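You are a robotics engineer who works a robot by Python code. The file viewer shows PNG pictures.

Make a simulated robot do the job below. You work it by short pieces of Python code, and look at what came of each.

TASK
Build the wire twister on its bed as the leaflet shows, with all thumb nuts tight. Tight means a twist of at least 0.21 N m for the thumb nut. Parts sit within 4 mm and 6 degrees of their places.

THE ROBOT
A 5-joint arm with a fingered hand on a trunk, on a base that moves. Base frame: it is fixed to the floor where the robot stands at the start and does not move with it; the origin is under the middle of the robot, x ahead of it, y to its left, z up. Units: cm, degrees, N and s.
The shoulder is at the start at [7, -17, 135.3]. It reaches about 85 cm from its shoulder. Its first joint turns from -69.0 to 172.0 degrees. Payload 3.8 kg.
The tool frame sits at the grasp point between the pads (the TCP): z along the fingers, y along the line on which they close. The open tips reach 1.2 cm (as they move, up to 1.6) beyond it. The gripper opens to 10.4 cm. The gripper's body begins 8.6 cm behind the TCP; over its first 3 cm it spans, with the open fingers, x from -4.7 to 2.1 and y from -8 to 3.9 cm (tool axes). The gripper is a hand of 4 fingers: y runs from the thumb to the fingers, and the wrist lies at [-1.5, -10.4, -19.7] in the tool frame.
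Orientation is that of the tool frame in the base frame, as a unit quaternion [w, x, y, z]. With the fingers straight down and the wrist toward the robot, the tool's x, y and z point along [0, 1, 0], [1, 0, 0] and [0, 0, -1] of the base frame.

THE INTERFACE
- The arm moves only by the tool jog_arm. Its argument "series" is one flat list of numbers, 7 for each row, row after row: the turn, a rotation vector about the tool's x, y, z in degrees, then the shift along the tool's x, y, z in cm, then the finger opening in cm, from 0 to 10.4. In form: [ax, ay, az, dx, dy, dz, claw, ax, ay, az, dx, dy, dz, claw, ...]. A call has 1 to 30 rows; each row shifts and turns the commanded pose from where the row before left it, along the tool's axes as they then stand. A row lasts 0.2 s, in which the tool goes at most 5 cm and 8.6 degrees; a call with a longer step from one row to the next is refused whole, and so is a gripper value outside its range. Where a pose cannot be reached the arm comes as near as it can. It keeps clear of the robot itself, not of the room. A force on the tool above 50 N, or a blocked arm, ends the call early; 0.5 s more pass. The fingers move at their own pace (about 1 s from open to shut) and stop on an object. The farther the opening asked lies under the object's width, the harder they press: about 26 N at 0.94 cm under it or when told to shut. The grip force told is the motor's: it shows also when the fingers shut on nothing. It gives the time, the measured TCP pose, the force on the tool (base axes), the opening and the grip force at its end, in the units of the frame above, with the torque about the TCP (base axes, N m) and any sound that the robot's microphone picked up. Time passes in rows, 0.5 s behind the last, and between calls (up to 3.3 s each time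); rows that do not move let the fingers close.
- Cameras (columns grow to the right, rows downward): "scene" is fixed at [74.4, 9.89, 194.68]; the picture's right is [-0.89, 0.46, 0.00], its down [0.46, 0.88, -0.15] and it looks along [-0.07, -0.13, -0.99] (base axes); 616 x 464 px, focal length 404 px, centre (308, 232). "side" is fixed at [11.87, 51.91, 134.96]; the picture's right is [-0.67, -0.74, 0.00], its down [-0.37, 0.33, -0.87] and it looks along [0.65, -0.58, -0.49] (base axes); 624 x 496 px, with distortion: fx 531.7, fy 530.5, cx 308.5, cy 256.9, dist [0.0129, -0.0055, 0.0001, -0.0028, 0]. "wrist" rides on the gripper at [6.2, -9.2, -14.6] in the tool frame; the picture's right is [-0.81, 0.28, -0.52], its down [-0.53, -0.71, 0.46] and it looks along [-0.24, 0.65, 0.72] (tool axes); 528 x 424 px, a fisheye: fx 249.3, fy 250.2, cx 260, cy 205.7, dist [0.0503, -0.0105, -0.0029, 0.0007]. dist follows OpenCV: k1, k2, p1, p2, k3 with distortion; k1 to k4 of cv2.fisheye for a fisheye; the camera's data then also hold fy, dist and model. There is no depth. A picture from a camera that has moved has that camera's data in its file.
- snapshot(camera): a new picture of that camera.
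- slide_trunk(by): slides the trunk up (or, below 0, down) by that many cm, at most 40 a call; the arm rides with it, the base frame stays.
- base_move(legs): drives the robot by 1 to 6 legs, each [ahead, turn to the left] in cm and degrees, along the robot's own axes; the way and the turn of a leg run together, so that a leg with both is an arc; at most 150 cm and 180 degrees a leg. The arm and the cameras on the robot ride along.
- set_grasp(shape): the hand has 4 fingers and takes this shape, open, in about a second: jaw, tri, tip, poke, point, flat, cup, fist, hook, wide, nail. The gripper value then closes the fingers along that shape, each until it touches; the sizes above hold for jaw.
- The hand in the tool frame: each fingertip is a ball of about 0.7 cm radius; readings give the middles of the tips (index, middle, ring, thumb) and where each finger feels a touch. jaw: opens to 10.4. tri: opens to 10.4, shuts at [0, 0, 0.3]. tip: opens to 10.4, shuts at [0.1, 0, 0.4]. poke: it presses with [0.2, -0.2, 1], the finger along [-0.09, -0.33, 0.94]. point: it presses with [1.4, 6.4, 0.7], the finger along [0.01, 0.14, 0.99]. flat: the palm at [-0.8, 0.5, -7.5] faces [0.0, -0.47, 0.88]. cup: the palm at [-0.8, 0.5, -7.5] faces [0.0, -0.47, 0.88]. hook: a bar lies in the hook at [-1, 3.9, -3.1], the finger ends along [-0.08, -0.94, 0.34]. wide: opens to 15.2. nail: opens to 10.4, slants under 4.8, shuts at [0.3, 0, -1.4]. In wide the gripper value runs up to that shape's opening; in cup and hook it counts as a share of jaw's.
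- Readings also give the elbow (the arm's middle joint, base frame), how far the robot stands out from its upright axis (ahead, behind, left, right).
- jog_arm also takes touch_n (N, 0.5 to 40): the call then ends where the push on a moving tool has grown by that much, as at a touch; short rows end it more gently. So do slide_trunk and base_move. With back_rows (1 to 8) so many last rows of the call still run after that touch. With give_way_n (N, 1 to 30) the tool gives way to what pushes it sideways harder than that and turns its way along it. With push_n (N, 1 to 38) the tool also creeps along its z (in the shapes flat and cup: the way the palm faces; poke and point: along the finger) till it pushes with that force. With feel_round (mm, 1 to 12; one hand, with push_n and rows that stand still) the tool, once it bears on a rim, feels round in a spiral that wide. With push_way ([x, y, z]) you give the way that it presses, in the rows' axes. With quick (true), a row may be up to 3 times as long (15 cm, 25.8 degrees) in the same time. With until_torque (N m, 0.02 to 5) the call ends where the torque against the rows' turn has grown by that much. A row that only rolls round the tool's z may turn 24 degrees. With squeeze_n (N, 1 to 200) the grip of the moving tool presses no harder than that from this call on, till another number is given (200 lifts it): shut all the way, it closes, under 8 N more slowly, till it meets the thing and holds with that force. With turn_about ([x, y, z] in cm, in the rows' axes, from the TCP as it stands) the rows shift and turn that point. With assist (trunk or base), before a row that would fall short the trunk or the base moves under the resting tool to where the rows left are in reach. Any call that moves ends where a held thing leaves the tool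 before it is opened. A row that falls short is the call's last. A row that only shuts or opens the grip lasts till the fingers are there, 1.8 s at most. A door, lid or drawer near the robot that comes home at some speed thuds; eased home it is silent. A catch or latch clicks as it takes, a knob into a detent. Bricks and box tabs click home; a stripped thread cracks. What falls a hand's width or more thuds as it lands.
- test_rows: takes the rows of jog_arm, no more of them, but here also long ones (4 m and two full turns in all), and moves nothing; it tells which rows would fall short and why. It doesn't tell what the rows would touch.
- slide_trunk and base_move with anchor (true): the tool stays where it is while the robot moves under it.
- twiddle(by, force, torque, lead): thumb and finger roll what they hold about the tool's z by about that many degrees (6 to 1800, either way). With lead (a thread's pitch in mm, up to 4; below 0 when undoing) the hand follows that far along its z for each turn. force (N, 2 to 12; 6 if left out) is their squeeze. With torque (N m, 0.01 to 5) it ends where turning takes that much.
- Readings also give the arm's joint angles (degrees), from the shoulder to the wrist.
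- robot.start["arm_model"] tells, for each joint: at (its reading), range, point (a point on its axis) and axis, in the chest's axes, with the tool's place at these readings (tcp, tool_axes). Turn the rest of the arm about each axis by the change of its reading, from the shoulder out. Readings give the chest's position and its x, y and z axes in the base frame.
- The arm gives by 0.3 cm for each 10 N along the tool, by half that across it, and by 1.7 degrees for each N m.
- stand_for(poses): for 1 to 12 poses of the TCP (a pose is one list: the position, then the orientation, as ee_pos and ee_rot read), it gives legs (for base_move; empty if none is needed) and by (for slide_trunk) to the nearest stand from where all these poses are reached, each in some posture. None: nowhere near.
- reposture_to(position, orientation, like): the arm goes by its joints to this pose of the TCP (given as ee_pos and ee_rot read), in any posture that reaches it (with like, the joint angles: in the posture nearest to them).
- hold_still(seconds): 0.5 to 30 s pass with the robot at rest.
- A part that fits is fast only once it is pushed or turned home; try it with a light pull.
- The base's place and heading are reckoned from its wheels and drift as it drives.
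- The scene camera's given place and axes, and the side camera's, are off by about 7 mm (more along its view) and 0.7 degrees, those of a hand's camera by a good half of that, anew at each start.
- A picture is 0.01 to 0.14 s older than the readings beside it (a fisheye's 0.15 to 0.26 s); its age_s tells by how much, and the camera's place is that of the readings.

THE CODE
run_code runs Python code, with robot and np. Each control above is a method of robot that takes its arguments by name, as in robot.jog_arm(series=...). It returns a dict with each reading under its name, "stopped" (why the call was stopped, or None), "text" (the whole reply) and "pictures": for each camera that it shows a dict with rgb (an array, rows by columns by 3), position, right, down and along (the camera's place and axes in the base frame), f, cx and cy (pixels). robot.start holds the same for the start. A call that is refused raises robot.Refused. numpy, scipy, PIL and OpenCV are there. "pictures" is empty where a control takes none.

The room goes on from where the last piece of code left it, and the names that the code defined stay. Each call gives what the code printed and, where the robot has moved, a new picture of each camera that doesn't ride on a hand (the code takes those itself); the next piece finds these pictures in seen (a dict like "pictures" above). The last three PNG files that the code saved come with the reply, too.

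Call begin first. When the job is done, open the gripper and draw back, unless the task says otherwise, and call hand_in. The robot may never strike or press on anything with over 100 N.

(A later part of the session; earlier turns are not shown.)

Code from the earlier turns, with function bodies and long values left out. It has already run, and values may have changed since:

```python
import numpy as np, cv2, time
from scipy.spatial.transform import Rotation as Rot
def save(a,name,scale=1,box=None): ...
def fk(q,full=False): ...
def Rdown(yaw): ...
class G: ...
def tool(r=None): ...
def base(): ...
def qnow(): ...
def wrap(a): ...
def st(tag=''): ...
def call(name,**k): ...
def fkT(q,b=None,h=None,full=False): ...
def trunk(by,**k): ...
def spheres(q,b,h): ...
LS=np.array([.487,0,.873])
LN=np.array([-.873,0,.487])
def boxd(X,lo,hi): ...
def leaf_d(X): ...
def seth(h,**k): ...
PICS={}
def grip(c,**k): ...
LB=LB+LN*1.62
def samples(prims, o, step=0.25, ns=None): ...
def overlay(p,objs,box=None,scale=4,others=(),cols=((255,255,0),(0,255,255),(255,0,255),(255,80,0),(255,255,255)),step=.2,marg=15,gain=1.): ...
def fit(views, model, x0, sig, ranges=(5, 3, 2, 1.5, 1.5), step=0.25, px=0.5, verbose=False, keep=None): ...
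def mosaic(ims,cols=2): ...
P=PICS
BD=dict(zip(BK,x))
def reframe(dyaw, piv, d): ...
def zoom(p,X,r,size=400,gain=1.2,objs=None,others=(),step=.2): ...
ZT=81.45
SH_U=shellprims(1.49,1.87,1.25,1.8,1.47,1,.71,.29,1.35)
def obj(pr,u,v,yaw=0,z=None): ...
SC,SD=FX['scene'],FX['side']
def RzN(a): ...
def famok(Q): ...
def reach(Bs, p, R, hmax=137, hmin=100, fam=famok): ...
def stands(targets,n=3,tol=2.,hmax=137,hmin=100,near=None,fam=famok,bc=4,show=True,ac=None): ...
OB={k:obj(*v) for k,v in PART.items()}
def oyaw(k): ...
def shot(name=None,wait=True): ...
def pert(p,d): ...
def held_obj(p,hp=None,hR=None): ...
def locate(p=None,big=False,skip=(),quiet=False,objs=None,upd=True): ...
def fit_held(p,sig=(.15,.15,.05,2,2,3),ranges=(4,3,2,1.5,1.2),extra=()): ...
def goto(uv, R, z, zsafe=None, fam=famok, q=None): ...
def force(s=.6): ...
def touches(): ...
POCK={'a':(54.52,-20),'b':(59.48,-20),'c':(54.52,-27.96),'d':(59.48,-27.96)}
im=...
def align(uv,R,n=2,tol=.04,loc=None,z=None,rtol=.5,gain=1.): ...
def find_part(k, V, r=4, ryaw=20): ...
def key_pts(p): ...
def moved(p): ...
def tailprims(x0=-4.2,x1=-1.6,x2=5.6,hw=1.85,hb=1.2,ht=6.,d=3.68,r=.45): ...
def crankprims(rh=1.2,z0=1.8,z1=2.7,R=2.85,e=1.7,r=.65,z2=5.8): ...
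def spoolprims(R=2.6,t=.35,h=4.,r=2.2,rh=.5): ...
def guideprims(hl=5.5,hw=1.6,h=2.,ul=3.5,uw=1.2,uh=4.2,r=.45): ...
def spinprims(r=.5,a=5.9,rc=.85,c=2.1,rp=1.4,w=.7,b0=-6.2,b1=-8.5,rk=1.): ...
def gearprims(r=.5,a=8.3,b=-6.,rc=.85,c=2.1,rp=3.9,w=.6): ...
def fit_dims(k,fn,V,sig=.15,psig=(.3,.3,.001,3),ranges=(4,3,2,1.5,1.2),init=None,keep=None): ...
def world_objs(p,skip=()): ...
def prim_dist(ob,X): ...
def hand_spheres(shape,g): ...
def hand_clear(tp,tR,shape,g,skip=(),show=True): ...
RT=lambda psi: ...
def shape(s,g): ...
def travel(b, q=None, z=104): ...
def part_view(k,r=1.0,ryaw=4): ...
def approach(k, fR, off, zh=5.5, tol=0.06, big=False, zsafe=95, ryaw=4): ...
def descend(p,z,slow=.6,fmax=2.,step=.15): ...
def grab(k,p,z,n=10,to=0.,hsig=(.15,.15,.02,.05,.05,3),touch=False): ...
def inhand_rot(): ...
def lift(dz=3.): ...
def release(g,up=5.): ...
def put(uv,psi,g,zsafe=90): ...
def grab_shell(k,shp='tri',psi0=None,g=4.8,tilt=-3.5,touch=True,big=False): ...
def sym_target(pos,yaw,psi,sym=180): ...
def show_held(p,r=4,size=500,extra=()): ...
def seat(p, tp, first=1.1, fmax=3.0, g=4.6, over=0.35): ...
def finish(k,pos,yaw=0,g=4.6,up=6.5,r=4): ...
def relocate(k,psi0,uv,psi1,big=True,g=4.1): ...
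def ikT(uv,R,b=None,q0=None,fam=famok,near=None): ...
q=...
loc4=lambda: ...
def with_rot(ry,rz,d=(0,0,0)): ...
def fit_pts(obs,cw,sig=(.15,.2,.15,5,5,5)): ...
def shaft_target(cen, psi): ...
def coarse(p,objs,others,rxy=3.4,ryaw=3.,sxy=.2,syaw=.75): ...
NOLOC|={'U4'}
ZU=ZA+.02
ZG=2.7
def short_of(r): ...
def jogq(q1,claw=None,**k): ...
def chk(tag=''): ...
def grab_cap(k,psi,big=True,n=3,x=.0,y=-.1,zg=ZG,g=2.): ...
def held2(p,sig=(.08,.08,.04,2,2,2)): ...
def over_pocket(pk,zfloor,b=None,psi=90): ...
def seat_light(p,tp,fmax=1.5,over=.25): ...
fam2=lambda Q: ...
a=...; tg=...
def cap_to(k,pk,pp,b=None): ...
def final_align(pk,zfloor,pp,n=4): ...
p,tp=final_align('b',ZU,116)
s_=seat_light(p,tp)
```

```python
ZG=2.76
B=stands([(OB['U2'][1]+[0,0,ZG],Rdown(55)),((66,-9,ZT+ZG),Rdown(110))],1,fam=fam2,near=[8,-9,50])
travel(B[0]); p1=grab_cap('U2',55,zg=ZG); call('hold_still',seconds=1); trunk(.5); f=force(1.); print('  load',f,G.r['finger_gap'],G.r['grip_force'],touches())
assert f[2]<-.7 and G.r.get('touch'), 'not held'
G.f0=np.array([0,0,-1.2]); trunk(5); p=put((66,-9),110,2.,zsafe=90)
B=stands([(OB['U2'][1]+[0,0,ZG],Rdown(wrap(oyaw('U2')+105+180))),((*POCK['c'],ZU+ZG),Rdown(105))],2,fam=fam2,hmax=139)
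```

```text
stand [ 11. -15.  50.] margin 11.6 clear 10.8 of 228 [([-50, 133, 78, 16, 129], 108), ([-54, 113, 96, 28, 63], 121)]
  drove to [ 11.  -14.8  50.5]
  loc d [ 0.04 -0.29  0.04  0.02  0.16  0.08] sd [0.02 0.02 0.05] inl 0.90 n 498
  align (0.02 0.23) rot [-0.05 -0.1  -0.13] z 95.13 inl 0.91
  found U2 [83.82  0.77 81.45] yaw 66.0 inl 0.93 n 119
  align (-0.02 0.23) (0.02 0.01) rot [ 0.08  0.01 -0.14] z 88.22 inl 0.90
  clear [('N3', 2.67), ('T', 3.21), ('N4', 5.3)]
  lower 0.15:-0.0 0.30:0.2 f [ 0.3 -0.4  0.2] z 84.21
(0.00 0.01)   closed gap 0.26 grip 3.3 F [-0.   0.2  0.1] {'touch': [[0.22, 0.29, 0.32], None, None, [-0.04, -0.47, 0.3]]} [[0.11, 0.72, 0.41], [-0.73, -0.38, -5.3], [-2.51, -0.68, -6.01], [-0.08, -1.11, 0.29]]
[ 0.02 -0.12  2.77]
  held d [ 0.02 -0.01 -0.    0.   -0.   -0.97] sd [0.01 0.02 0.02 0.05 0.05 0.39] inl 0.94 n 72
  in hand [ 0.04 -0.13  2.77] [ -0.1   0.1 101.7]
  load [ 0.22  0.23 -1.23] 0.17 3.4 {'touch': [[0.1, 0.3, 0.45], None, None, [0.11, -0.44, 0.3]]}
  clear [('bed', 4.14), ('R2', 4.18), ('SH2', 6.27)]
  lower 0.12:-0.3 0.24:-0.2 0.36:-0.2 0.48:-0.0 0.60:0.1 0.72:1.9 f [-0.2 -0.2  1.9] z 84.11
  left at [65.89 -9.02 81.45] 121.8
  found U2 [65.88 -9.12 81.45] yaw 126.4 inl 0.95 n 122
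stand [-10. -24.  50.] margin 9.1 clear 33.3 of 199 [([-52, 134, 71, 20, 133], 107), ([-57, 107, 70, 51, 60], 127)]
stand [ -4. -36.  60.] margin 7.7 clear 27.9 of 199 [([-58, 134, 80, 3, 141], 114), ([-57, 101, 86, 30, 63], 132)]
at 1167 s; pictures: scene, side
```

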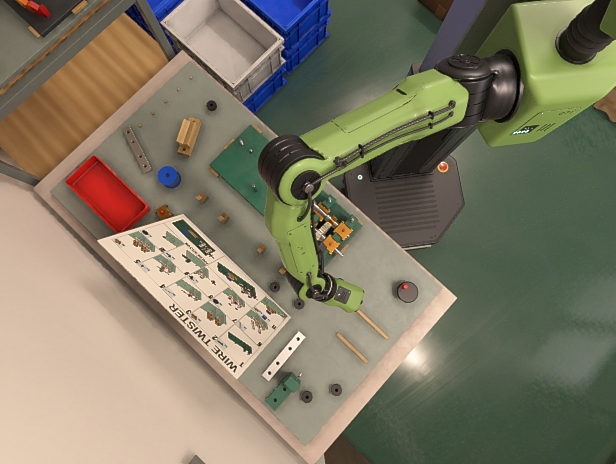

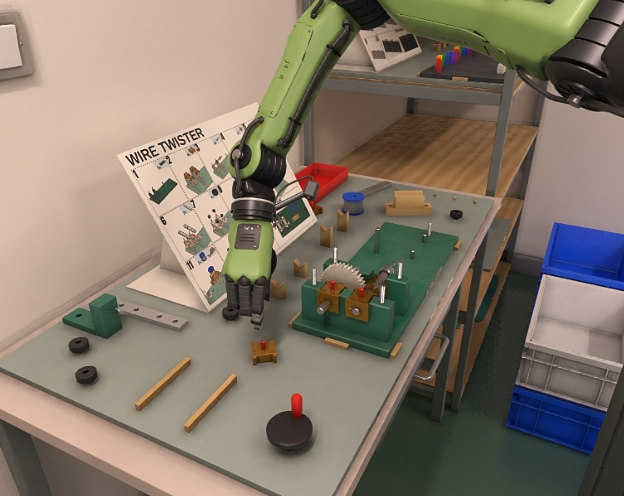

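```python
def grab_cap_(k,psi,big=True): return _gc(k,psi,big,zg=ZG)
_gc=grab_cap; grab_cap=lambda k,psi,big=True,zg=None: _gc(k,psi,big,zg=ZG)
p,tp=cap_to('U2','c',105,[-8,-24,49])
p,tp=final_align('c',ZU,105,2)
s_=seat_light(p,tp)
if s_<.25: finish('U2',(*POCK['c'],ZU),g=1.3,up=5)
else: show_held(locate())
```

```text
drove to [ -7.9 -24.3  49.2]
  loc d [ 0.26  0.27  0.    0.1  -0.11 -0.06] sd [0.01 0.01 0.03] inl 0.95 n 746
  align (-0.07 -0.21) rot [-0.16  0.08  0.04] z 95.13 inl 0.94
  found U2 [65.89 -9.06 81.45] yaw 126.3 inl 0.94 n 122
  align (-0.11 -0.19) (-0.04 -0.03) rot [-0.26 -0.02 -0.  ] z 88.21 inl 0.92
  clear [('R2', 4.38), ('SH2', 4.5), ('bed', 5.15)]
  lower 0.15:0.2 0.30:-0.1 f [ 0.3  0.1 -0.1] z 84.27
(0.05 0.00) (-0.01 -0.01)   closed gap 0.0 grip 2.9 F [-0.5  0.2  1.2] {'touch': [[0.13, 0.25, 0.46], None, None, [0.01, -0.41, 0.31]]} [[0.15, 0.68, 0.49], [-0.82, -0.48, -5.21], [-2.51, -0.55, -5.96], [0.02, -1.15, 0.21]]
[-0.02 -0.11  2.86]
  held d [-0.   -0.09 -0.    0.   -0.   -1.06] sd [0.01 0.01 0.02 0.05 0.05 0.33] inl 0.95 n 96
  in hand [-0.02 -0.2   2.86] [  0.    0.1 165.9]
  load [-0.32 -0.33 -1.33] 0.0 3.0 {'touch': [[-0.01, 0.19, 0.52], None, None, [0.09, -0.5, 0.35]]}
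  held d [ 0.01 -0.11  0.02  2.3   0.55 -1.39] sd [0.02 0.03 0.04 0.67 0.69 0.39] inl 0.84 n 78
   [-0.01 -0.32  2.88] [  2.4   0.1 167.3]
  align (0.00 -0.15) rot [-0.08 -0.05 -0.01] z 96.92 inl 0.90
  held d [ 0.   -0.03  0.01  0.59  0.04 -0.42] sd [0.02 0.02 0.03 0.49 0.5  0.38] inl 0.88 n 81
  clear [('bed', 0.94), ('SH1', 1.11), ('L2', 1.75)]
  align (-0.01 -0.19) (0.02 -0.06) (-0.01 -0.03) rot [-0.05  0.08  0.11] z 92.59 inl 0.86
  gap 0.02 [[0.06, 0.21, 0.47], None, None, [0.0, -0.52, 0.42]] t 1213.4
  held d [ 0.01 -0.04  0.01  0.92  0.14  0.27] sd [0.02 0.02 0.03 0.54 0.56 0.37] inl 0.88 n 90
  off [ 0.02 -0.  ] [0.88 0.14 0.38]
  lower 0.90:-0.2 1.05:0.1 1.20:-0.3 1.35:0.1 1.50:-0.1 1.65:-0.2 1.80:2.6 f [-0.6 -0.5  2.6] z 90.97
  short by 0.05 {'touch': [[0.04, 0.17, 0.52], None, None, [0.04, -0.5, 0.3]]}
  fit6 U2 [ 0.09  0.    0.13  0.57 -1.91 -0.54] sd [0.02 0.04 0.05 0.74 0.74 0.46] inl 0.83 n 112
at 1231 s; pictures: scene, side, a.png
```

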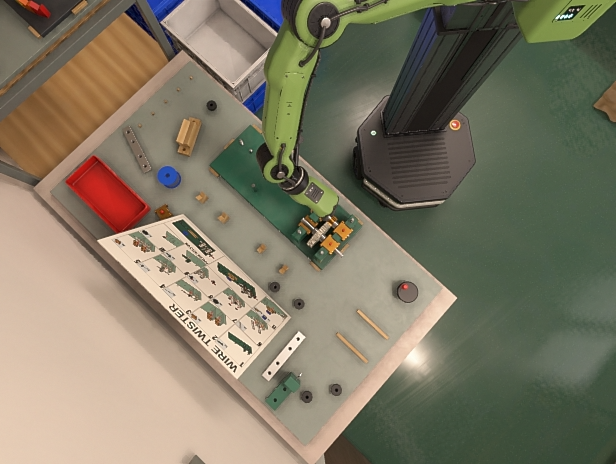

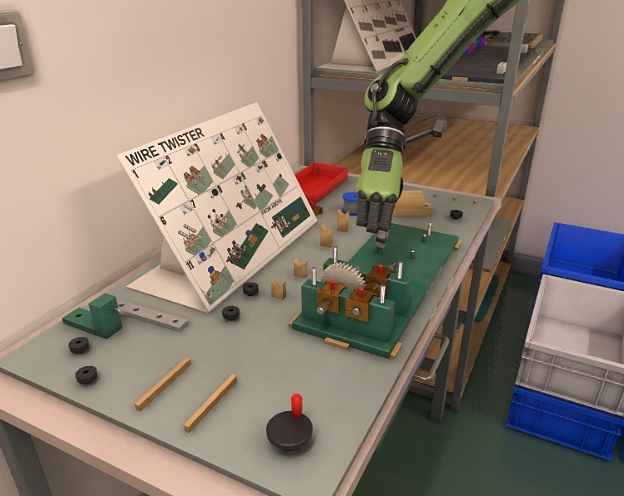

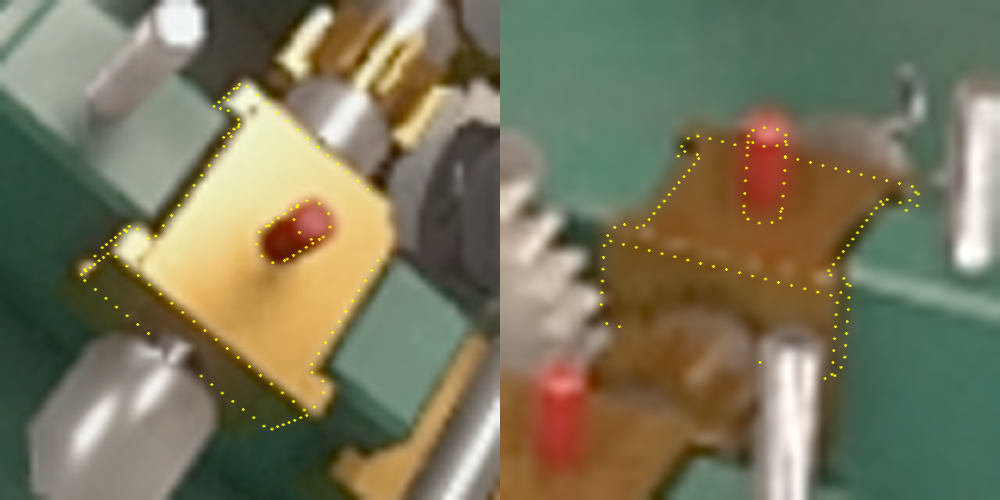

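```python
shape('tip',2.); travel([17,-42,60],z=104)
goto((76,-62),Rdown(0),95,zsafe=96); p=locate(big=True); st()
find_part('U4',[p],1.,8); PICS['u4']=p
a=wrap(oyaw('U4')+105+180); tg=OB['U4'][1]+[0,0,ZG]; print(a)
for dz in (0,3,6,10): hand_clear(tg+[0,0,dz],Rdown(a),'tip',2.,['U4'])
q=ikT(tg,Rdown(a)); S=spheres(q,base(),tg[2]-fk(q)[0][2]); print(q,(leaf_d(S[:,:3])-S[:,3]).round(1))
im=overlay(p,[OB['U4'],OB['tray'],OB['SP'],OB['S2'],([('l',(0,-41.9,0),(0,0,0)),('l',(0,-41.9,0),(14.85,-41.9,26.15))],np.array([80.35,-14.5,81.75]),np.eye(3))],(100,60,400,380),3); save(im,'a.png')
```

```text
drove to [ 16.2 -42.4  59.6]
Traceback (most recent call last):
  File "code89", line 3, in <module>
    goto((76,-62),Rdown(0),95,zsafe=96); p=locate(big=True); st()
    ~~~~^^^^^^^^^^^^^^^^^^^^^^^^^^^^^^^
RuntimeError: unreachable
at 1242 s; pictures: scene, side
```

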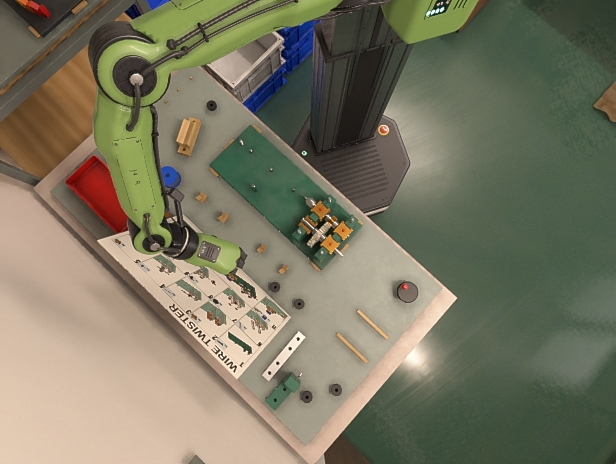

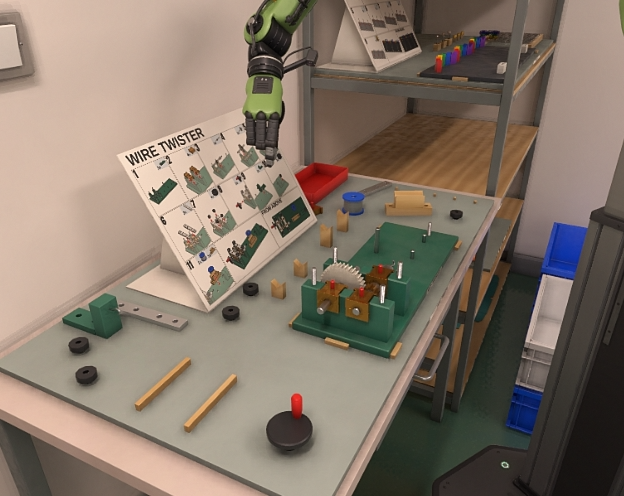

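```python
p=locate(big=True); st()
for uv,psi in (((83.9,-60.3),1),((83.9,-60.3),8),((83.9,-60.3),15),((81,-62),5),((80,-61),15),((78,-62),25),((81,-63),15)):
    q=ikT(uv,Rdown(psi)); print(uv,psi,None if q is None else (q.round(),round(148.6+fk(q)[0][2],1),round(148.6+min(fk(qnow()+(q-qnow())*t)[0][2] for t in np.linspace(0,1,15)),1)))
```

```text
loc d [ 0.5   1.34 -0.12 -0.17 -0.04  0.55] sd [0.03 0.04 0.04] inl 0.79 n 853
 p [ 78.56 -33.58 104.  ] yaw 113.2 tilt [-0.7  3.2] base [ 16.8 -41.6  60.2] h 142.1 q [-55 103  76  45  59] F [-0.7  0.2 -0.6] M [ 0.01 -0.01 -0.03] gap 2.02 grip 0.0 {'mean force': [-0.24, 0.18, 0.08]}
(83.9, -60.3) 1 (array([-56.,  70.,  73., -16., 120.]), np.float64(96.0), np.float64(96.0))
(83.9, -60.3) 8 (array([-51.,  66.,  68.,  -9., 108.]), np.float64(94.8), np.float64(94.8))
(83.9, -60.3) 15 (array([-49.,  64.,  64.,  -2., 100.]), np.float64(94.3), np.float64(94.3))
(81, -62) 5 (array([-45.,  56.,  63.,  -9.,  99.]), np.float64(90.5), np.float64(90.5))
(80, -61) 15 (array([-42.,  54.,  59.,  -1.,  88.]), np.float64(89.2), np.float64(89.2))
(78, -62) 25 (array([-41.,  51.,  54.,  10.,  78.]), np.float64(88.1), np.float64(88.1))
(81, -63) 15 (array([-43.,  55.,  56.,   3.,  90.]), np.float64(90.3), np.float64(90.3))
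at 1243 s; pictures: scene, side
```

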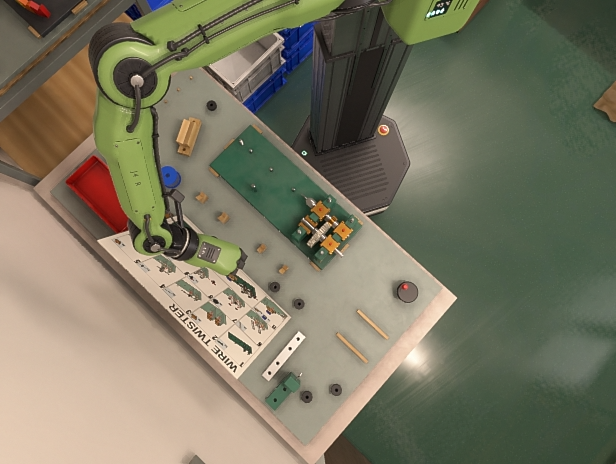

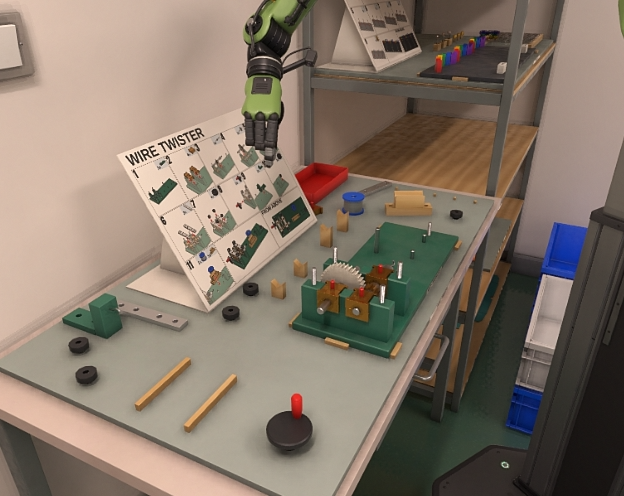

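```python
def body_clear(q,b,h,skip=()):
    p,R,P=fkT(q,b,h,True); shp=G.r['shape'] if G.r['shape'] in('tip','tri','jaw') else 'jaw'; S=hand_spheres(shp,max(G.r['finger_gap'],0)); X=S[:,:3]@R.T+p; r=S[:,3]
    if G.held:
        Y=samples(OB[G.held][0],np.array([0,0,50.]),1.)[0]; X=np.r_[X,(Y@G.hR.T+G.hp)@R.T+p]; r=np.r_[r,np.zeros(len(Y))]
    X=np.r_[X,np.linspace(P[3],P[2],7),np.linspace(P[2],P[1],7)]; r=np.r_[r,np.full(7,6.),np.full(7,7.5)]
    d=X-LB; out={'leaf':(boxd(np.c_[d@LS,d[:,1],d@LN],(1,-42,-.5),(31.6,.2,.2))-r).min(),'stand':(boxd(X,(90,-45,70),(101,-26,96))-r).min(),'rack':(boxd(X,(44,-200,0),(110,-91.5,200))-r).min(),'wall':(105-X[:,0]-r).min(),'table':(boxd(X,(45,-92,60),(104,15.5,ZT))-r).min()}
    for n,o in OB.items():
        if n!=G.held and n not in skip: out[n]=(prim_dist(o,X)-r).min()
    k=min(out,key=out.get); return float(out[k]),k
def goto(uv,R,z,zsafe=None,fam=famok,q=None,mc=1.):
    q0=qnow(); q1=ikT(uv,R,fam=fam) if q is None else q
    if q1 is None: raise RuntimeError('unreachable')
    zsafe=min(z,tool()[0][2]) if zsafe is None else zsafe; ts=np.linspace(0,1,16); b=base(); h0=G.r['chest position'][2]
    zmin=min(fk(q0+(q1-q0)*t)[0][2] for t in ts); h=max(h0,zsafe-zmin)
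    if h>148.65: raise RuntimeError('trunk too short: %.1f'%h)
    h1=z-fk(q1)[0][2]
    c=min([body_clear(q0+(q1-q0)*t,b,h) for t in ts[1:]]+[body_clear(q1,b,x) for x in np.linspace(h,h1,5)])
    if c[0]<mc: raise RuntimeError('path clearance %.1f %s'%c)
    seth(h); chk('up'); jogq(q1); chk('arm'); seth(min(148.68,G.r['chest position'][2]+z-tool()[0][2])); chk('down'); return c
print(goto((83.9,-61.2),Rdown(0),95.5,zsafe=95.5)); p=locate(big=True); st()
find_part('U4',[p],1.,8); PICS['u4']=p
a=wrap(oyaw('U4')+105+180); tg=OB['U4'][1]+[0,0,ZG]; print(a)
for dz in (0,3,6,10): hand_clear(tg+[0,0,dz],Rdown(a),'tip',2.,['U4'])
im=overlay(p,[OB['U4'],OB['tray'],OB['SP'],OB['S2'],([('l',(0,-41.9,0),(0,0,0)),('l',(0,-41.9,0),(14.85,-41.9,26.15))],np.array([80.35,-14.5,81.75]),np.eye(3))],(100,60,400,380),3); save(im,'a.png')
```

```text
(1.0191837887946287, 'leaf')
  loc d [ 0.25 -0.37 -0.02  0.04 -0.02  0.13] sd [0.06 0.06 0.17] inl 0.95 n 109
 p [ 84.43 -61.49  95.5 ] yaw 0.1 tilt [-0.1  0.1] base [ 17.  -42.   60.3] h 148.0 q [-56  70  72 -15 121] F [-1.6 -0.4  0.6] M [ 0.01 -0.   -0.02] gap 2.02 grip 0.0 {'mean force': [-0.15, 0.08, 0.23]}
  found U4 [ 84.2  -60.5   81.45] yaw 75.4 inl 0.75 n 63
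0.4498222585386884
  clear [('leaf', 1.56), ('tray', 1.68), ('leafstand', 3.17)]
  clear [('leaf', 1.8), ('tray', 2.14), ('leafstand', 5.19)]
  clear [('leaf', 1.92), ('tray', 4.31), ('SP', 6.8)]
  clear [('leaf', 2.28), ('tray', 8.0), ('SP', 9.66)]
at 1251 s; pictures: scene, side, a.png
```

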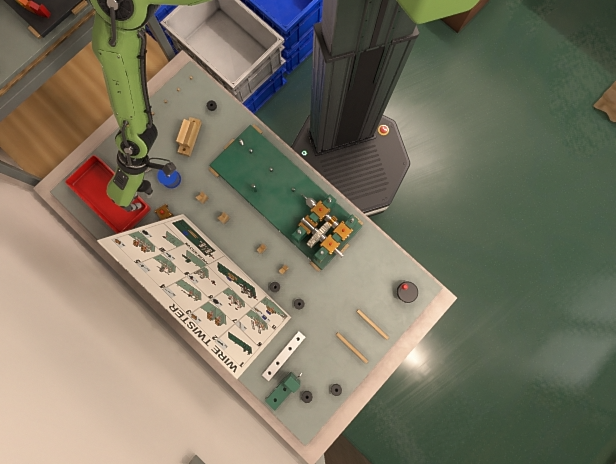

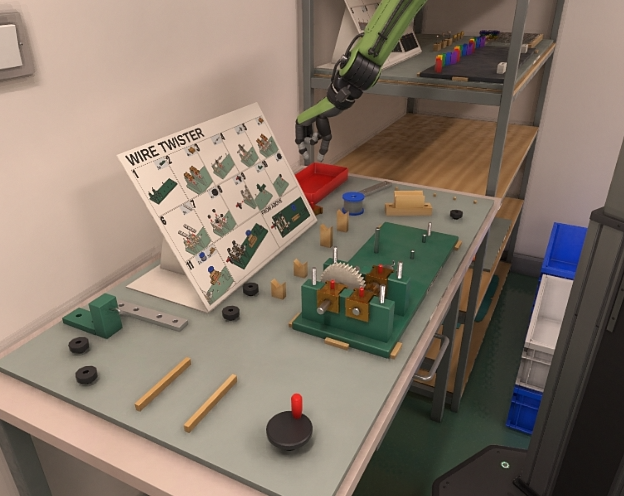

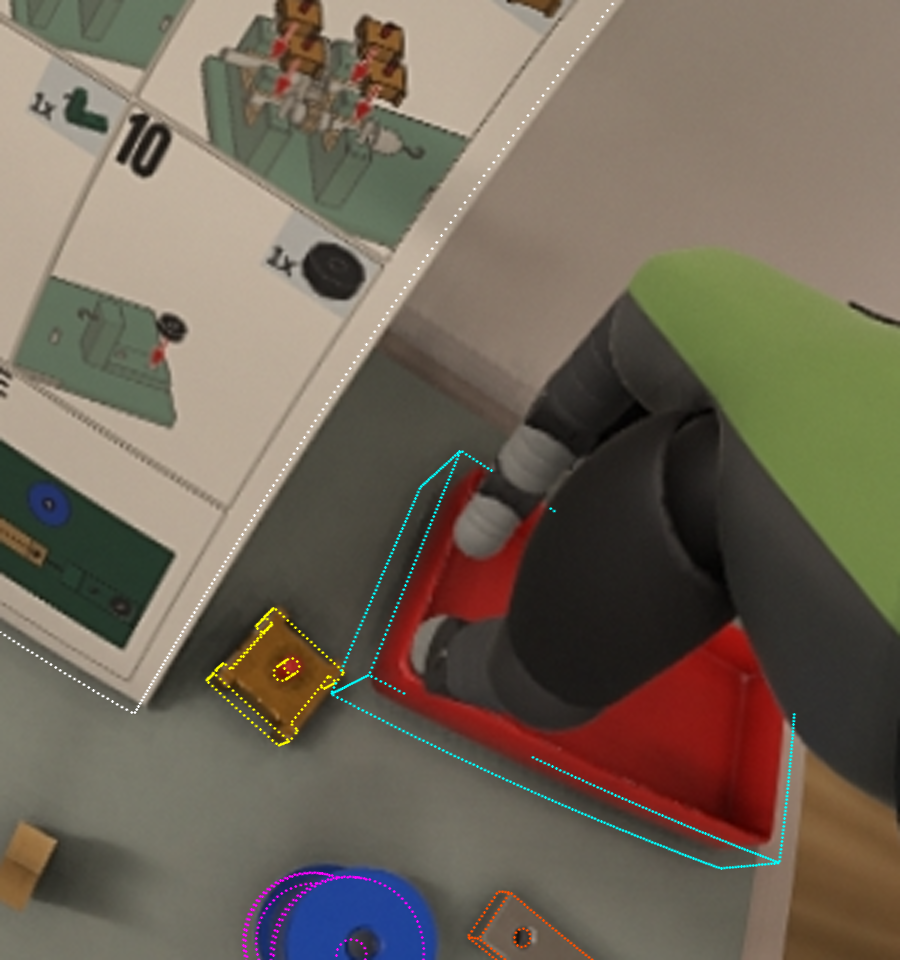

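```python
NOLOC-={'SP'}; OB['LF']=([('l',(0,-41.9,0),(0,0,0)),('l',(0,-41.9,0),(14.85,-41.9,26.15)),('l',(0,0,0),(14.85,0,26.15))],np.array([80.35,-14.5,81.75]),np.eye(3))
pr,pos,R_=OB['LF']; V=[SC,SD,P['o1'],P['B5'],P['B6'],P['B7'],P['L2'],P['L3'],P['L5']]
mkL=lambda x:([('l',(x[0],x[1]-41.9,0),(x[0],x[2],0)),('l',(x[0],x[1]-41.9,0),(14.85+x[3],x[1]-41.9,26.15)),('l',(x[0],x[2],0),(14.85+x[3],x[2],26.15))],pos,R_)
x,sd,inl,n=fit(V,lambda x:[(c,[mkL(x)],[]) for c in V],np.zeros(4),[.3]*4,ranges=(4,3,2,1.5),step=.5); print(x,inl); OB['LF']=mkL(x)
p=locate(); p=locate(); find_part('U4',[p],1.,8)
def approach(k,fR,off,zh=5.5,tol=.06,big=False,zsafe=95,ryaw=4):
    tg=lambda:(OB[k][1]-fR()@np.array(off,float),fR())
    tp,R=tg()
    if np.linalg.norm(tp[:2]-tool()[0][:2])>2 or Rot.from_matrix(R@tool()[1].T).magnitude()>.15: goto(tp,R,max(zsafe,tp[2]+zh),zsafe=zsafe,mc=1.8)
    p=locate(big=big,quiet=not big); p=align(tg,None,1,tol=.25,rtol=1.5)
    trunk(tg()[0][2]+zh-p['tool'][0][2],touch_n=4); chk(); part_view(k,ryaw=ryaw); p=align(tg,None,5,tol=tol)
    return p,tg()
p1=grab_cap('U4',0.,big=False); call('hold_still',seconds=1); trunk(.5); f=force(1.); print('  load',f,G.r['finger_gap'],G.r['grip_force'],touches())
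assert f[2]<-.7 and G.r.get('touch'), 'not held'
G.f0=np.array([0,0,-1.2]); seth(148.6); st(); p=locate(quiet=True); fit_held(p,(.06,.06,.03,1.5,1.5,3),ranges=(2,1.5,1.2))
save(mosaic([zoom(c,held_obj(c)[1]+[0,0,1.5],4,450,objs=[held_obj(c)],gain=1.3) for c in (p1,p)]),'a.png')
```

```text
[0.17 0.06 0.11 0.04] 0.8804055195834666
  loc d [-0.15  0.23  0.15  0.22  0.05  0.48] sd [0.03 0.01 0.04] inl 0.77 n 249
  loc d [-0.1   0.03  0.13  0.21  0.02 -0.27] sd [0.03 0.01 0.03] inl 0.80 n 265
  found U4 [ 83.96 -60.25  81.45] yaw 75.5 inl 0.75 n 59
  align (-0.00 0.91) (0.05 -0.04) rot [-0.09 -0.06  0.13] z 95.59 inl 0.88
  found U4 [ 83.69 -59.97  81.45] yaw 79.8 inl 0.79 n 62
  align (-0.23 0.21) (0.08 -0.05) rot [-0.13 -0.12  0.2 ] z 88.11 inl 0.89
  clear [('leaf', 1.24), ('tray', 2.09), ('leafstand', 2.71)]
  lower 0.15:0.1 0.30:-0.0 f [ 0.4 -0.2 -0. ] z 84.45
(-0.10 -0.04) (0.03 -0.09)   closed gap 0.01 grip 2.5 F [-0.3  0.2  0.2] {'touch': [[-0.13, 0.22, 0.52], None, None, [-0.2, -0.34, 0.19]]} [[0.14, 0.55, 0.44], [-0.82, -0.38, -5.26], [-2.54, -0.75, -5.97], [0.01, -1.01, 0.23]]
[ 0.03 -0.19  2.74]
  held d [-0.13 -0.19  0.   -0.   -0.   -0.82] sd [0.02 0.02 0.02 0.05 0.05 0.48] inl 0.75 n 39
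  in hand [-0.1  -0.39  2.74] [ -0.2   0.1 172.1]
  load [-0.06  0.33  0.23] 0.01 3.0 {}
Traceback (most recent call last):
  File "code92", line 15, in <module>
    assert f[2]<-.7 and G.r.get('touch'), 'not held'
           ^^^^^^^^^^^^^^^^^^^^^^^^^^^^^
AssertionError: not held
at 1276 s; pictures: scene, side
```

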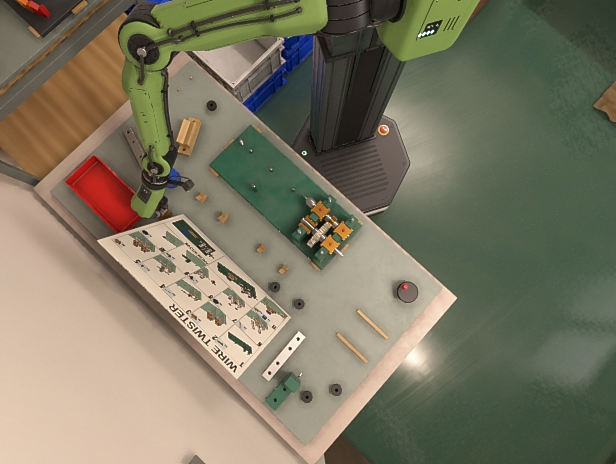

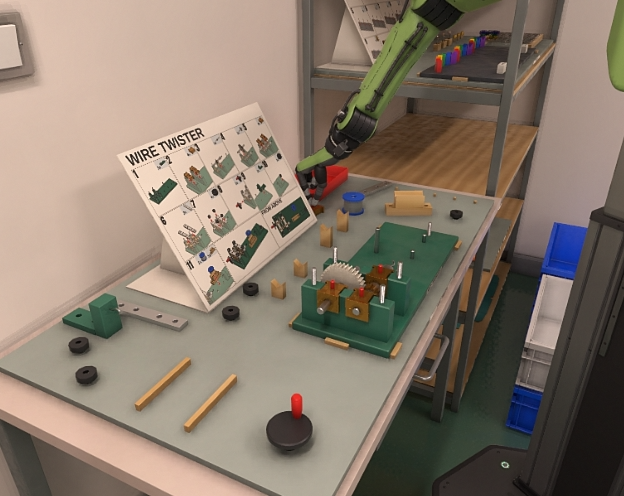

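```python
G.held=None; G.f0=np.zeros(3); pa=shot(); trunk(3.5); grip(2.); p=shot(); st()
find_part('U4',[p],1.6,24)
save(mosaic([zoom(c,OB['U4'][1]+[0,0,1.5],4,500,objs=[OB['U4']],gain=1.8) for c in (p1,pa,p)],3),'a.png')
```

```text
p [ 83.78 -59.89  85.88] yaw -0.2 tilt [-0.1  0.1] base [ 16.7 -41.1  59.9] h 138.2 q [-57  71  74 -18 122] F [-0.3 -0.5  0.1] M [ 0.02 -0.01 -0.02] gap 1.76 grip 0.1 {'mean force': [-0.17, 0.11, -0.07]}
  found U4 [ 84.14 -58.65  81.45] yaw 84.7 inl 0.65 n 37
at 1279 s; pictures: scene, side, a.png
```

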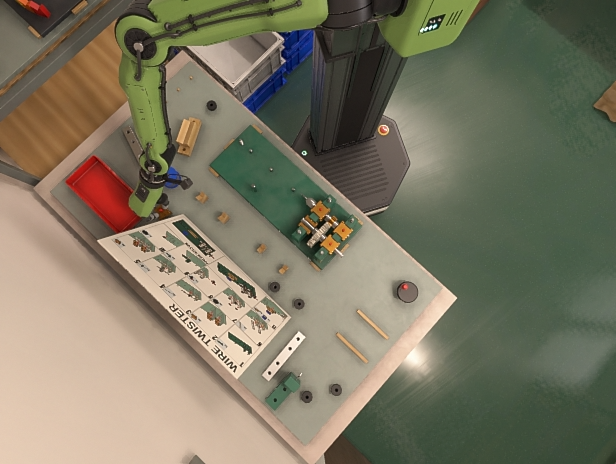

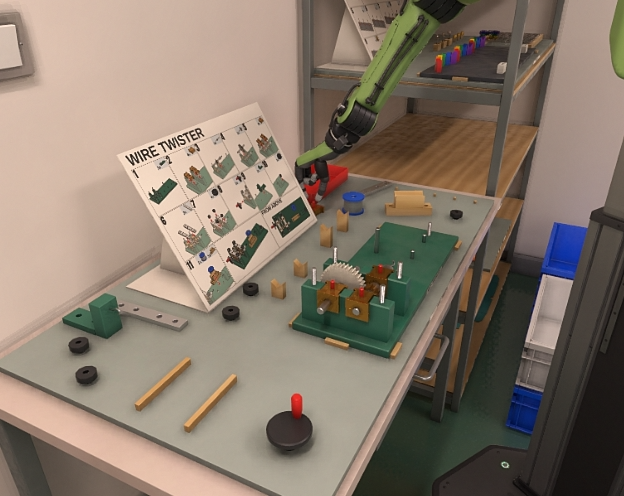

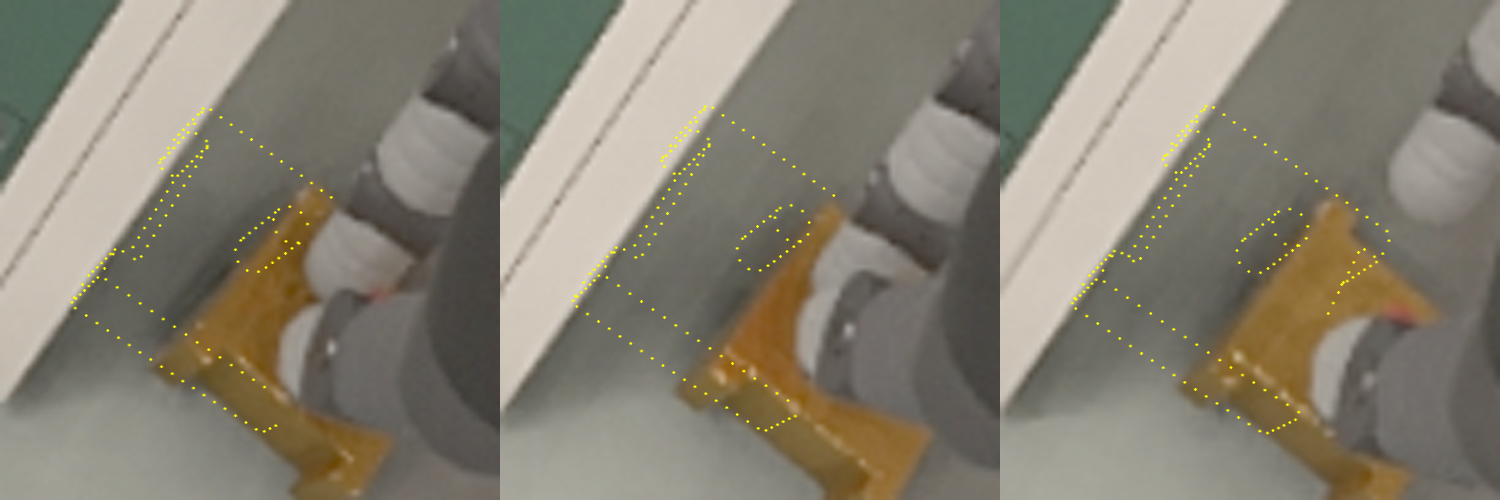

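```python
print([ (n,[l for l in t.split('\n') if l.startswith('stop')]) for n,k,t in G.log[-4:]])
trunk(91-tool()[0][2]); chk(); p=locate(); OB['U4']=obj(SH_U,83.4,-60.5,-14); find_part('U4',[p],1.,16)
for pp in (60,75,90,105,115): 
    a=wrap(oyaw('U4')+pp); tg=OB['U4'][1]+[0,0,ZG]; print(pp,round(a),[round(hand_clear(tg+[0,0,dz],Rdown(a),'tip',2.,['U4'],show=False),1) for dz in (0,4,8,12)])
save(zoom(p,OB['U4'][1]+[0,0,1.5],5,500,objs=[OB['U4'],OB['LF']],gain=1.8),'a.png')
```

```text
[('hold_still', []), ('slide_trunk', ['stopped: the held thing left the tool; the commanded pose is now the measured one']), ('jog_arm', []), ('hold_still', [])]
  loc d [ 0.09  0.04  0.12  0.12 -0.11  0.12] sd [0.02 0.01 0.04] inl 0.88 n 305
  found U4 [ 83.74 -60.85  81.45] yaw -12.4 inl 0.94 n 102
60 48 [-0.2, -0.1, 1.1, 2.7]
75 63 [-0.7, -0.2, 1.3, 2.8]
90 78 [-0.9, -0.1, 0.9, 2.7]
105 93 [-0.9, -0.6, 1.1, 3.1]
115 103 [-0.9, -0.4, 1.6, 3.5]
at 1281 s; pictures: scene, side, a.png
```

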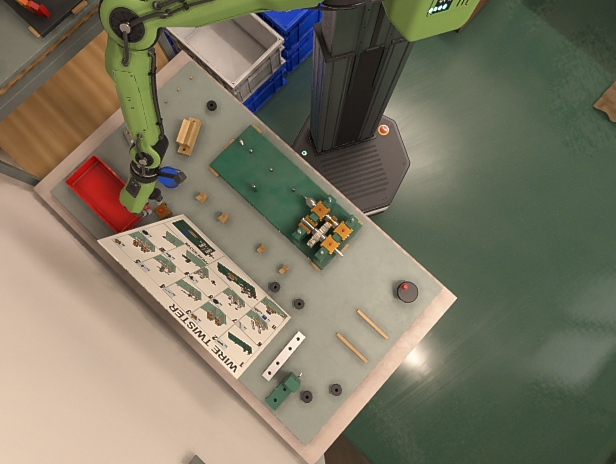

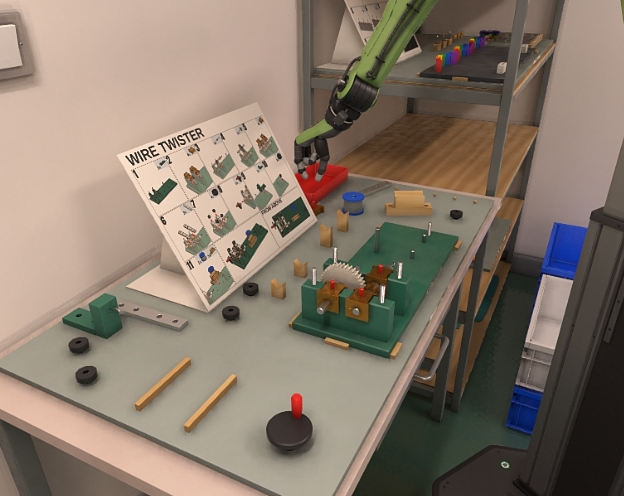

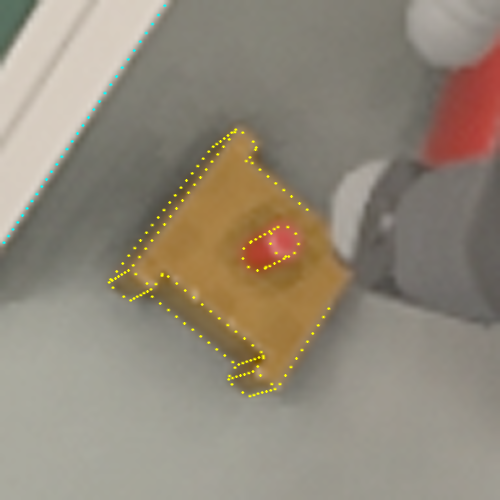

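```python
REST=lambda h:[('b',(-1.3,-.7,0),(1.3,.7,h))]
for n_,u_,v_,h_ in (('r1',72.5,-25,3.2),('r2',72.5,-33.2,3.2),('r3',73.4,-47,5),('r4',73.4,-55,5)): OB[n_]=obj(REST(h_),u_,v_); NOLOC.add(n_)
b=base()
for spot in ((71,-40),(74,-40)):
  for pu in (20,35,50,110,130):
    q,h,m=reach(b[None],np.r_[spot,84.2],Rdown(pu),141,100,fam2); out=[]
    for pp in (60,90,105,120):
        a=wrap(-12.4+pu+pp); a=a if -50<a<130 else wrap(a+180); q2,h2,m2=reach(b[None],np.r_[spot,84.2],Rdown(a),141,100,fam2); q3,h3,m3=reach(b[None],np.r_[POCK['d'],90.5],Rdown(pp),141,100,fam2); out.append((pp,round(a),round(min(m2[0],m3[0]))))
    print(spot,pu,round(m[0]),h.round(),out)
```

```text
(71, -40) 20 15 [133.] [(60, 68, 6), (90, 98, 6), (105, 113, 2), (120, 128, -99)]
(71, -40) 35 18 [136.] [(60, 83, 6), (90, 113, 2), (105, 128, -99), (120, -37, -99)]
(71, -40) 50 15 [136.] [(60, 98, 6), (90, 128, -99), (105, -37, -99), (120, -22, -99)]
(71, -40) 110 3 [131.] [(60, -22, -99), (90, 8, 11), (105, 23, 9), (120, 38, 8)]
(71, -40) 130 -99 [nan] [(60, -2, 6), (90, 28, 11), (105, 43, 9), (120, 58, 8)]
(74, -40) 20 9 [132.] [(60, 68, 6), (90, 98, 7), (105, 113, 3), (120, 128, -99)]
(74, -40) 35 15 [134.] [(60, 83, 6), (90, 113, 3), (105, 128, -99), (120, -37, -99)]
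(74, -40) 50 14 [135.] [(60, 98, 6), (90, 128, -99), (105, -37, -99), (120, -22, -99)]
(74, -40) 110 4 [129.] [(60, -22, -99), (90, 8, -99), (105, 23, 9), (120, 38, 8)]
(74, -40) 130 -99 [nan] [(60, -2, -99), (90, 28, 11), (105, 43, 9), (120, 58, 8)]
at 1281 s; pictures: none, as the robot has not moved
```

```python
p1=grab_cap('U4',0.,big=False); call('hold_still',seconds=1); trunk(.5); f=force(1.); print('  load',f,G.r['finger_gap'],G.r['grip_force'],touches())
assert f[2]<-.7 and G.r.get('touch'), 'not held'
G.f0=np.array([0,0,-1.2]); trunk(94.5-tool()[0][2]); chk(); st()
for uv,psi in (((79,-54),5),((76,-50),10)):
    q=ikT(uv,Rdown(psi)); print(uv,None if q is None else (q.round(),148.6+fk(q)[0][2],min(body_clear(qnow()+(q-qnow())*t,base(),148.6) for t in np.linspace(.1,1,10))))
q=ikT((71,-40),Rdown(20)); print([np.round(body_clear(qnow()+(q-qnow())*t,base(),148.6)[0],1) for t in np.linspace(0,1,11)])
```

```text
align (-0.02 -0.86) (0.06 -0.03) rot [-0.02 -0.12  0.21] z 91.12 inl 0.89
  found U4 [ 83.72 -60.85  81.45] yaw -12.3 inl 0.89 n 105
  align (0.06 -0.01) rot [-0.18  0.05  0.15] z 88.25 inl 0.91
  clear [('tray', 1.38), ('leaf', 2.03), ('leafstand', 3.48)]
  lower 0.15:0.1 0.30:-0.3 f [-0.1 -0.1 -0.3] z 84.14
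(-0.00 0.06)   closed gap 0.17 grip 3.0 F [ 0.6 -0.   0.1] {'touch': [[0.15, 0.15, 0.5], None, None, [0.0, -0.6, 0.31]]} [[0.11, 0.61, 0.52], [-0.82, -0.4, -5.15], [-2.51, -0.65, -5.92], [0.04, -1.23, 0.34]]
[-0.05 -0.01  2.71]
  held d [-0.02 -0.27  0.   -0.   -0.   -0.64] sd [0.01 0.01 0.02 0.05 0.05 0.36] inl 0.89 n 70
  in hand [-0.08 -0.28  2.71] [-0.1 -0.  78.5]
  load [ 0.15  0.07 -1.2 ] 0.06 3.0 {'touch': [[0.06, 0.16, 0.51], None, None, [-0.06, -0.54, 0.46]]}
 p [ 83.67 -60.82  94.52] yaw -0.3 tilt [-0.2  0. ] base [ 16.8 -41.3  59.9] h 147.2 q [-57  70  73 -16 121] F [-0.4 -1.  -1.8] M [0.03 0.   0.  ] gap 0.06 grip 2.9 {'touch': [[0.03, 0.16, 0.5], None, None, [0.02, -0.48, 0.36]]}
(79, -54) (array([-49.,  62.,  84., -27., 106.]), np.float64(93.40668400358541), (2.164990144576407, 'leaf'))
(76, -50) None
[np.float64(3.3), np.float64(1.9), np.float64(2.7), np.float64(3.8), np.float64(5.0), np.float64(6.3), np.float64(7.8), np.float64(8.6), np.float64(9.4), np.float64(10.6), np.float64(12.1)]
at 1301 s; pictures: scene, side
```

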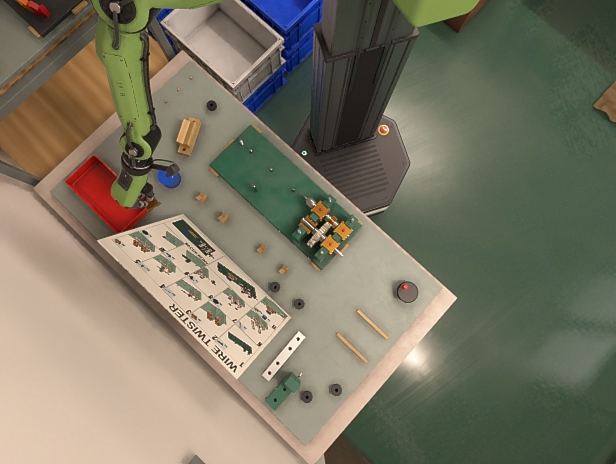

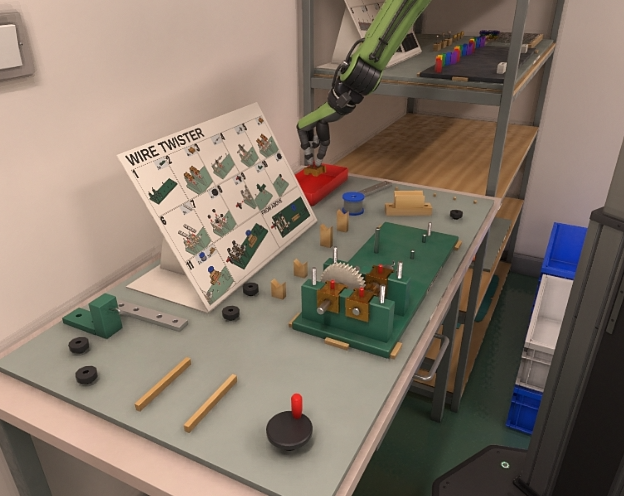

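```python
seth(148.6); print(goto((71,-40),Rdown(20),92,zsafe=95,mc=1.5)); locate(big=True); print(touches())
p=put((71,-40),20,2.,zsafe=86); trunk(3)
a=wrap(oyaw('U4')+70); print(a); p,tp=cap_to('U4','d',70)
```

```text
(2.0556734413186346, 'leaf')
  loc d [ 0.   -0.22 -0.01  0.12  0.01  0.33] sd [0.01 0.01 0.02] inl 0.90 n 836
{'touch': [[0.1, 0.16, 0.53], None, None, [-0.02, -0.54, 0.35]]}
  clear [('bed', 3.12), ('r3', 3.43), ('r2', 4.48)]
  lower 0.12:-0.2 0.24:0.2 0.36:1.2 0.48:1.3 0.60:3.0 f [-0.1  0.1  3. ] z 84.13
  left at [ 70.74 -40.2   81.45] 8.6
  found U4 [ 70.76 -40.22  81.45] yaw 10.2 inl 0.94 n 112
80.17102593079824
  loc d [-0.07  0.02 -0.02  0.   -0.03 -0.05] sd [0.01 0.02 0.02] inl 0.81 n 889
  align (-0.05 0.11) rot [ 0.13 -0.03  0.1 ] z 95.04 inl 0.81
  found U4 [ 70.74 -40.23  81.45] yaw 10.6 inl 0.92 n 112
  align (-0.06 0.03) rot [-0.02 -0.03  0.08] z 88.16 inl 0.84
  clear [('r3', 2.87), ('r2', 2.91), ('bed', 4.32)]
  lower 0.15:0.3 0.30:0.1 f [-0.1  0.2  0. ] z 84.41
(0.12 0.03) (0.03 0.06)   closed gap 0.2 grip 2.7 F [-0.2  0.3 -0.1] {'touch': [[0.12, 0.29, 0.56], None, None, [0.12, -0.42, 0.23]]} [[0.11, 0.77, 0.53], [-0.96, -0.39, -5.21], [-2.53, -0.58, -5.98], [-0.05, -0.98, 0.32]]
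[-0.05 -0.08  2.75]
  held d [ 0.03 -0.07  0.    0.   -0.    0.7 ] sd [0.01 0.02 0.02 0.05 0.05 0.45] inl 0.94 n 89
  in hand [-0.02 -0.15  2.75] [-0.1 -0.  19.9]
  load [ 0.01 -0.03 -1.42] 0.17 3.0 {'touch': [[0.13, 0.23, 0.37], None, None, [0.06, -0.36, 0.25]]}
  held d [ 0.   -0.11  0.02  2.3  -0.48  0.57] sd [0.02 0.02 0.03 0.7  0.68 0.39] inl 0.89 n 108
   [-0.02 -0.26  2.77] [-2.4  0.3 19.4]
  align (0.06 0.14) rot [-0.05  0.35 -0.16] z 96.81 inl 0.80
  held d [ 0.01 -0.03  0.01  0.58  0.07  0.17] sd [0.02 0.02 0.03 0.52 0.55 0.44] inl 0.87 n 75
  clear [('SH2', 0.39), ('bed', 0.75), ('L1', 1.64)]
  align (0.05 0.14) (0.05 -0.06) (0.00 0.07) (0.07 0.03) (-0.06 0.01) (-0.05 0.01) (0.06 0.02) (0.01 -0.10) (-0.03 0.08) rot [-0.06 -0.12  0.09] z 92.39 inl 0.78
  gap 0.16 [[0.13, 0.33, 0.35], None, None, [0.09, -0.45, 0.33]] t 1370.4
at 1370 s; pictures: scene, side, a.png
```

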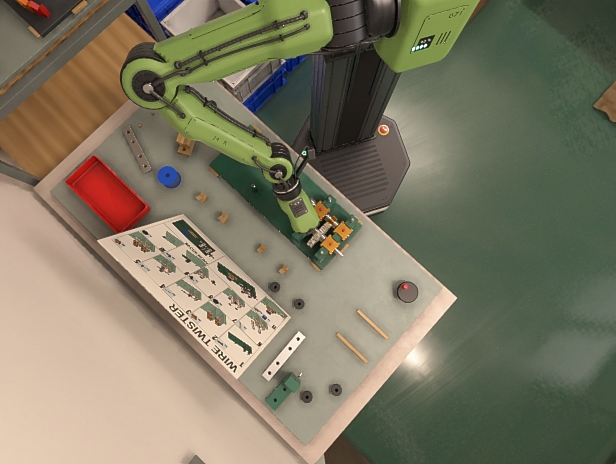

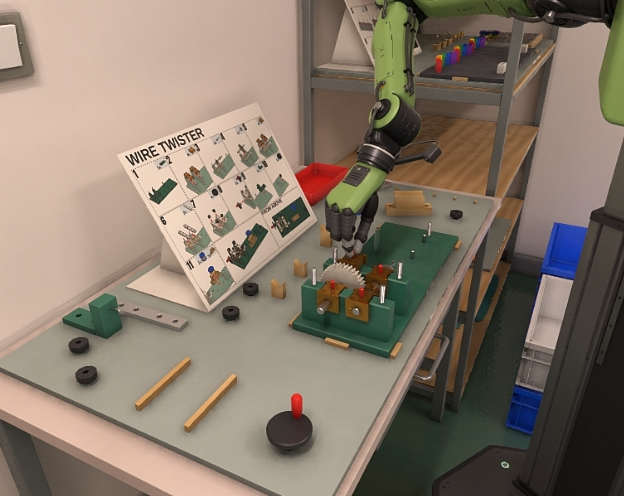

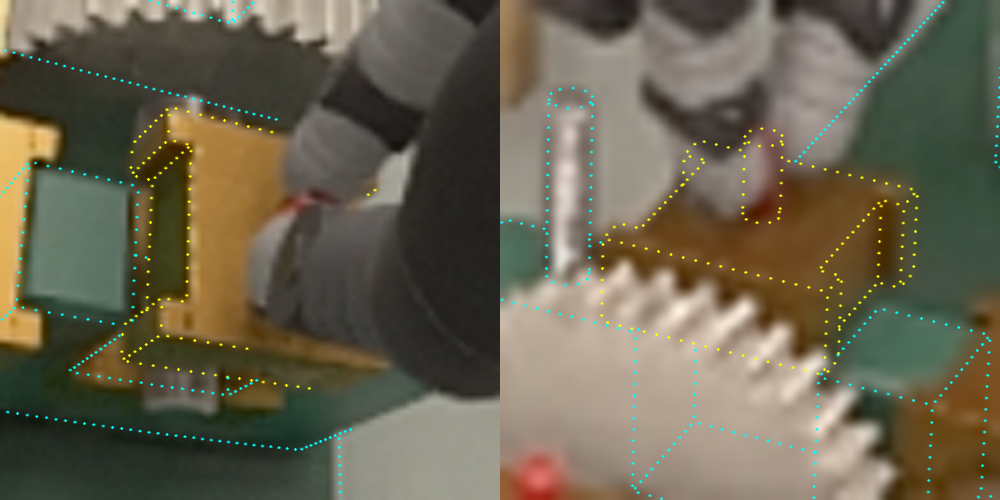

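```python
def locate(p=None,big=False,skip=(),quiet=False,objs=None,upd=True):
    p=shot() if p is None else p; objs=world_objs(p,skip) if objs is None else objs
    oth=([held_obj(p)] if G.held else [])+[o for n,o in OB.items() if (n in NOLOC or n in skip) and n!=G.held and np.linalg.norm(o[1][:2]-p['position'][:2])<30]
    d0=coarse(p,objs,oth) if big else np.zeros(6)
    x,sd,inl,n=fit([p],lambda x:[(pert(p,x),objs,oth)],d0,[.3,.3,.07,.12,.12,.6],ranges=(3,2,1.5,1.2),step=.35)
    if not quiet: print('  loc d',x,'sd',sd[[0,1,5]],'inl %.2f n %d'%(inl,n))
    if upd: reframe(x[5],p['tool'][0],x[:2])
    p=pert(p,x); G.last=p; G.inl=inl; return p
NOLOC-={'U4'}
p,tp=final_align('d',ZU,70,2)
s_=seat_light(p,tp)
if s_<.25: finish('U4',(*POCK['d'],ZU),g=1.3,up=5)
else: show_held(locate())
```

```text
held d [-0.01 -0.01  0.    0.58 -0.18  0.03] sd [0.02 0.02 0.02 0.57 0.6  0.43] inl 0.91 n 87
  off [ 0.02 -0.09] [ 0.54 -0.12  0.08]
  align (-0.03 0.06) (-0.01 -0.03) rot [-0.1  -0.07  0.07] z 92.48 inl 0.81
  held d [-0.   -0.02  0.    0.6   0.01  0.15] sd [0.02 0.02 0.02 0.55 0.6  0.43] inl 0.91 n 91
  off [-0.    0.01] [ 0.45 -0.31  0.22]
  lower 0.90:-0.0 1.05:0.0 1.20:0.1 1.35:0.2 1.50:-0.5 1.65:-0.0 1.80:2.1 f [-0.4 -0.2  2.1] z 90.84
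  short by 0.05 {'touch': [[0.16, 0.27, 0.37], None, None, [0.18, -0.52, 0.3]]}
  fit6 U4 [ 0.02  0.05  0.15 -0.37 -1.05 -0.  ] sd [0.04 0.03 0.07 0.72 0.8  0.46] inl 0.88 n 104
at 1392 s; pictures: scene, side, a.png
```

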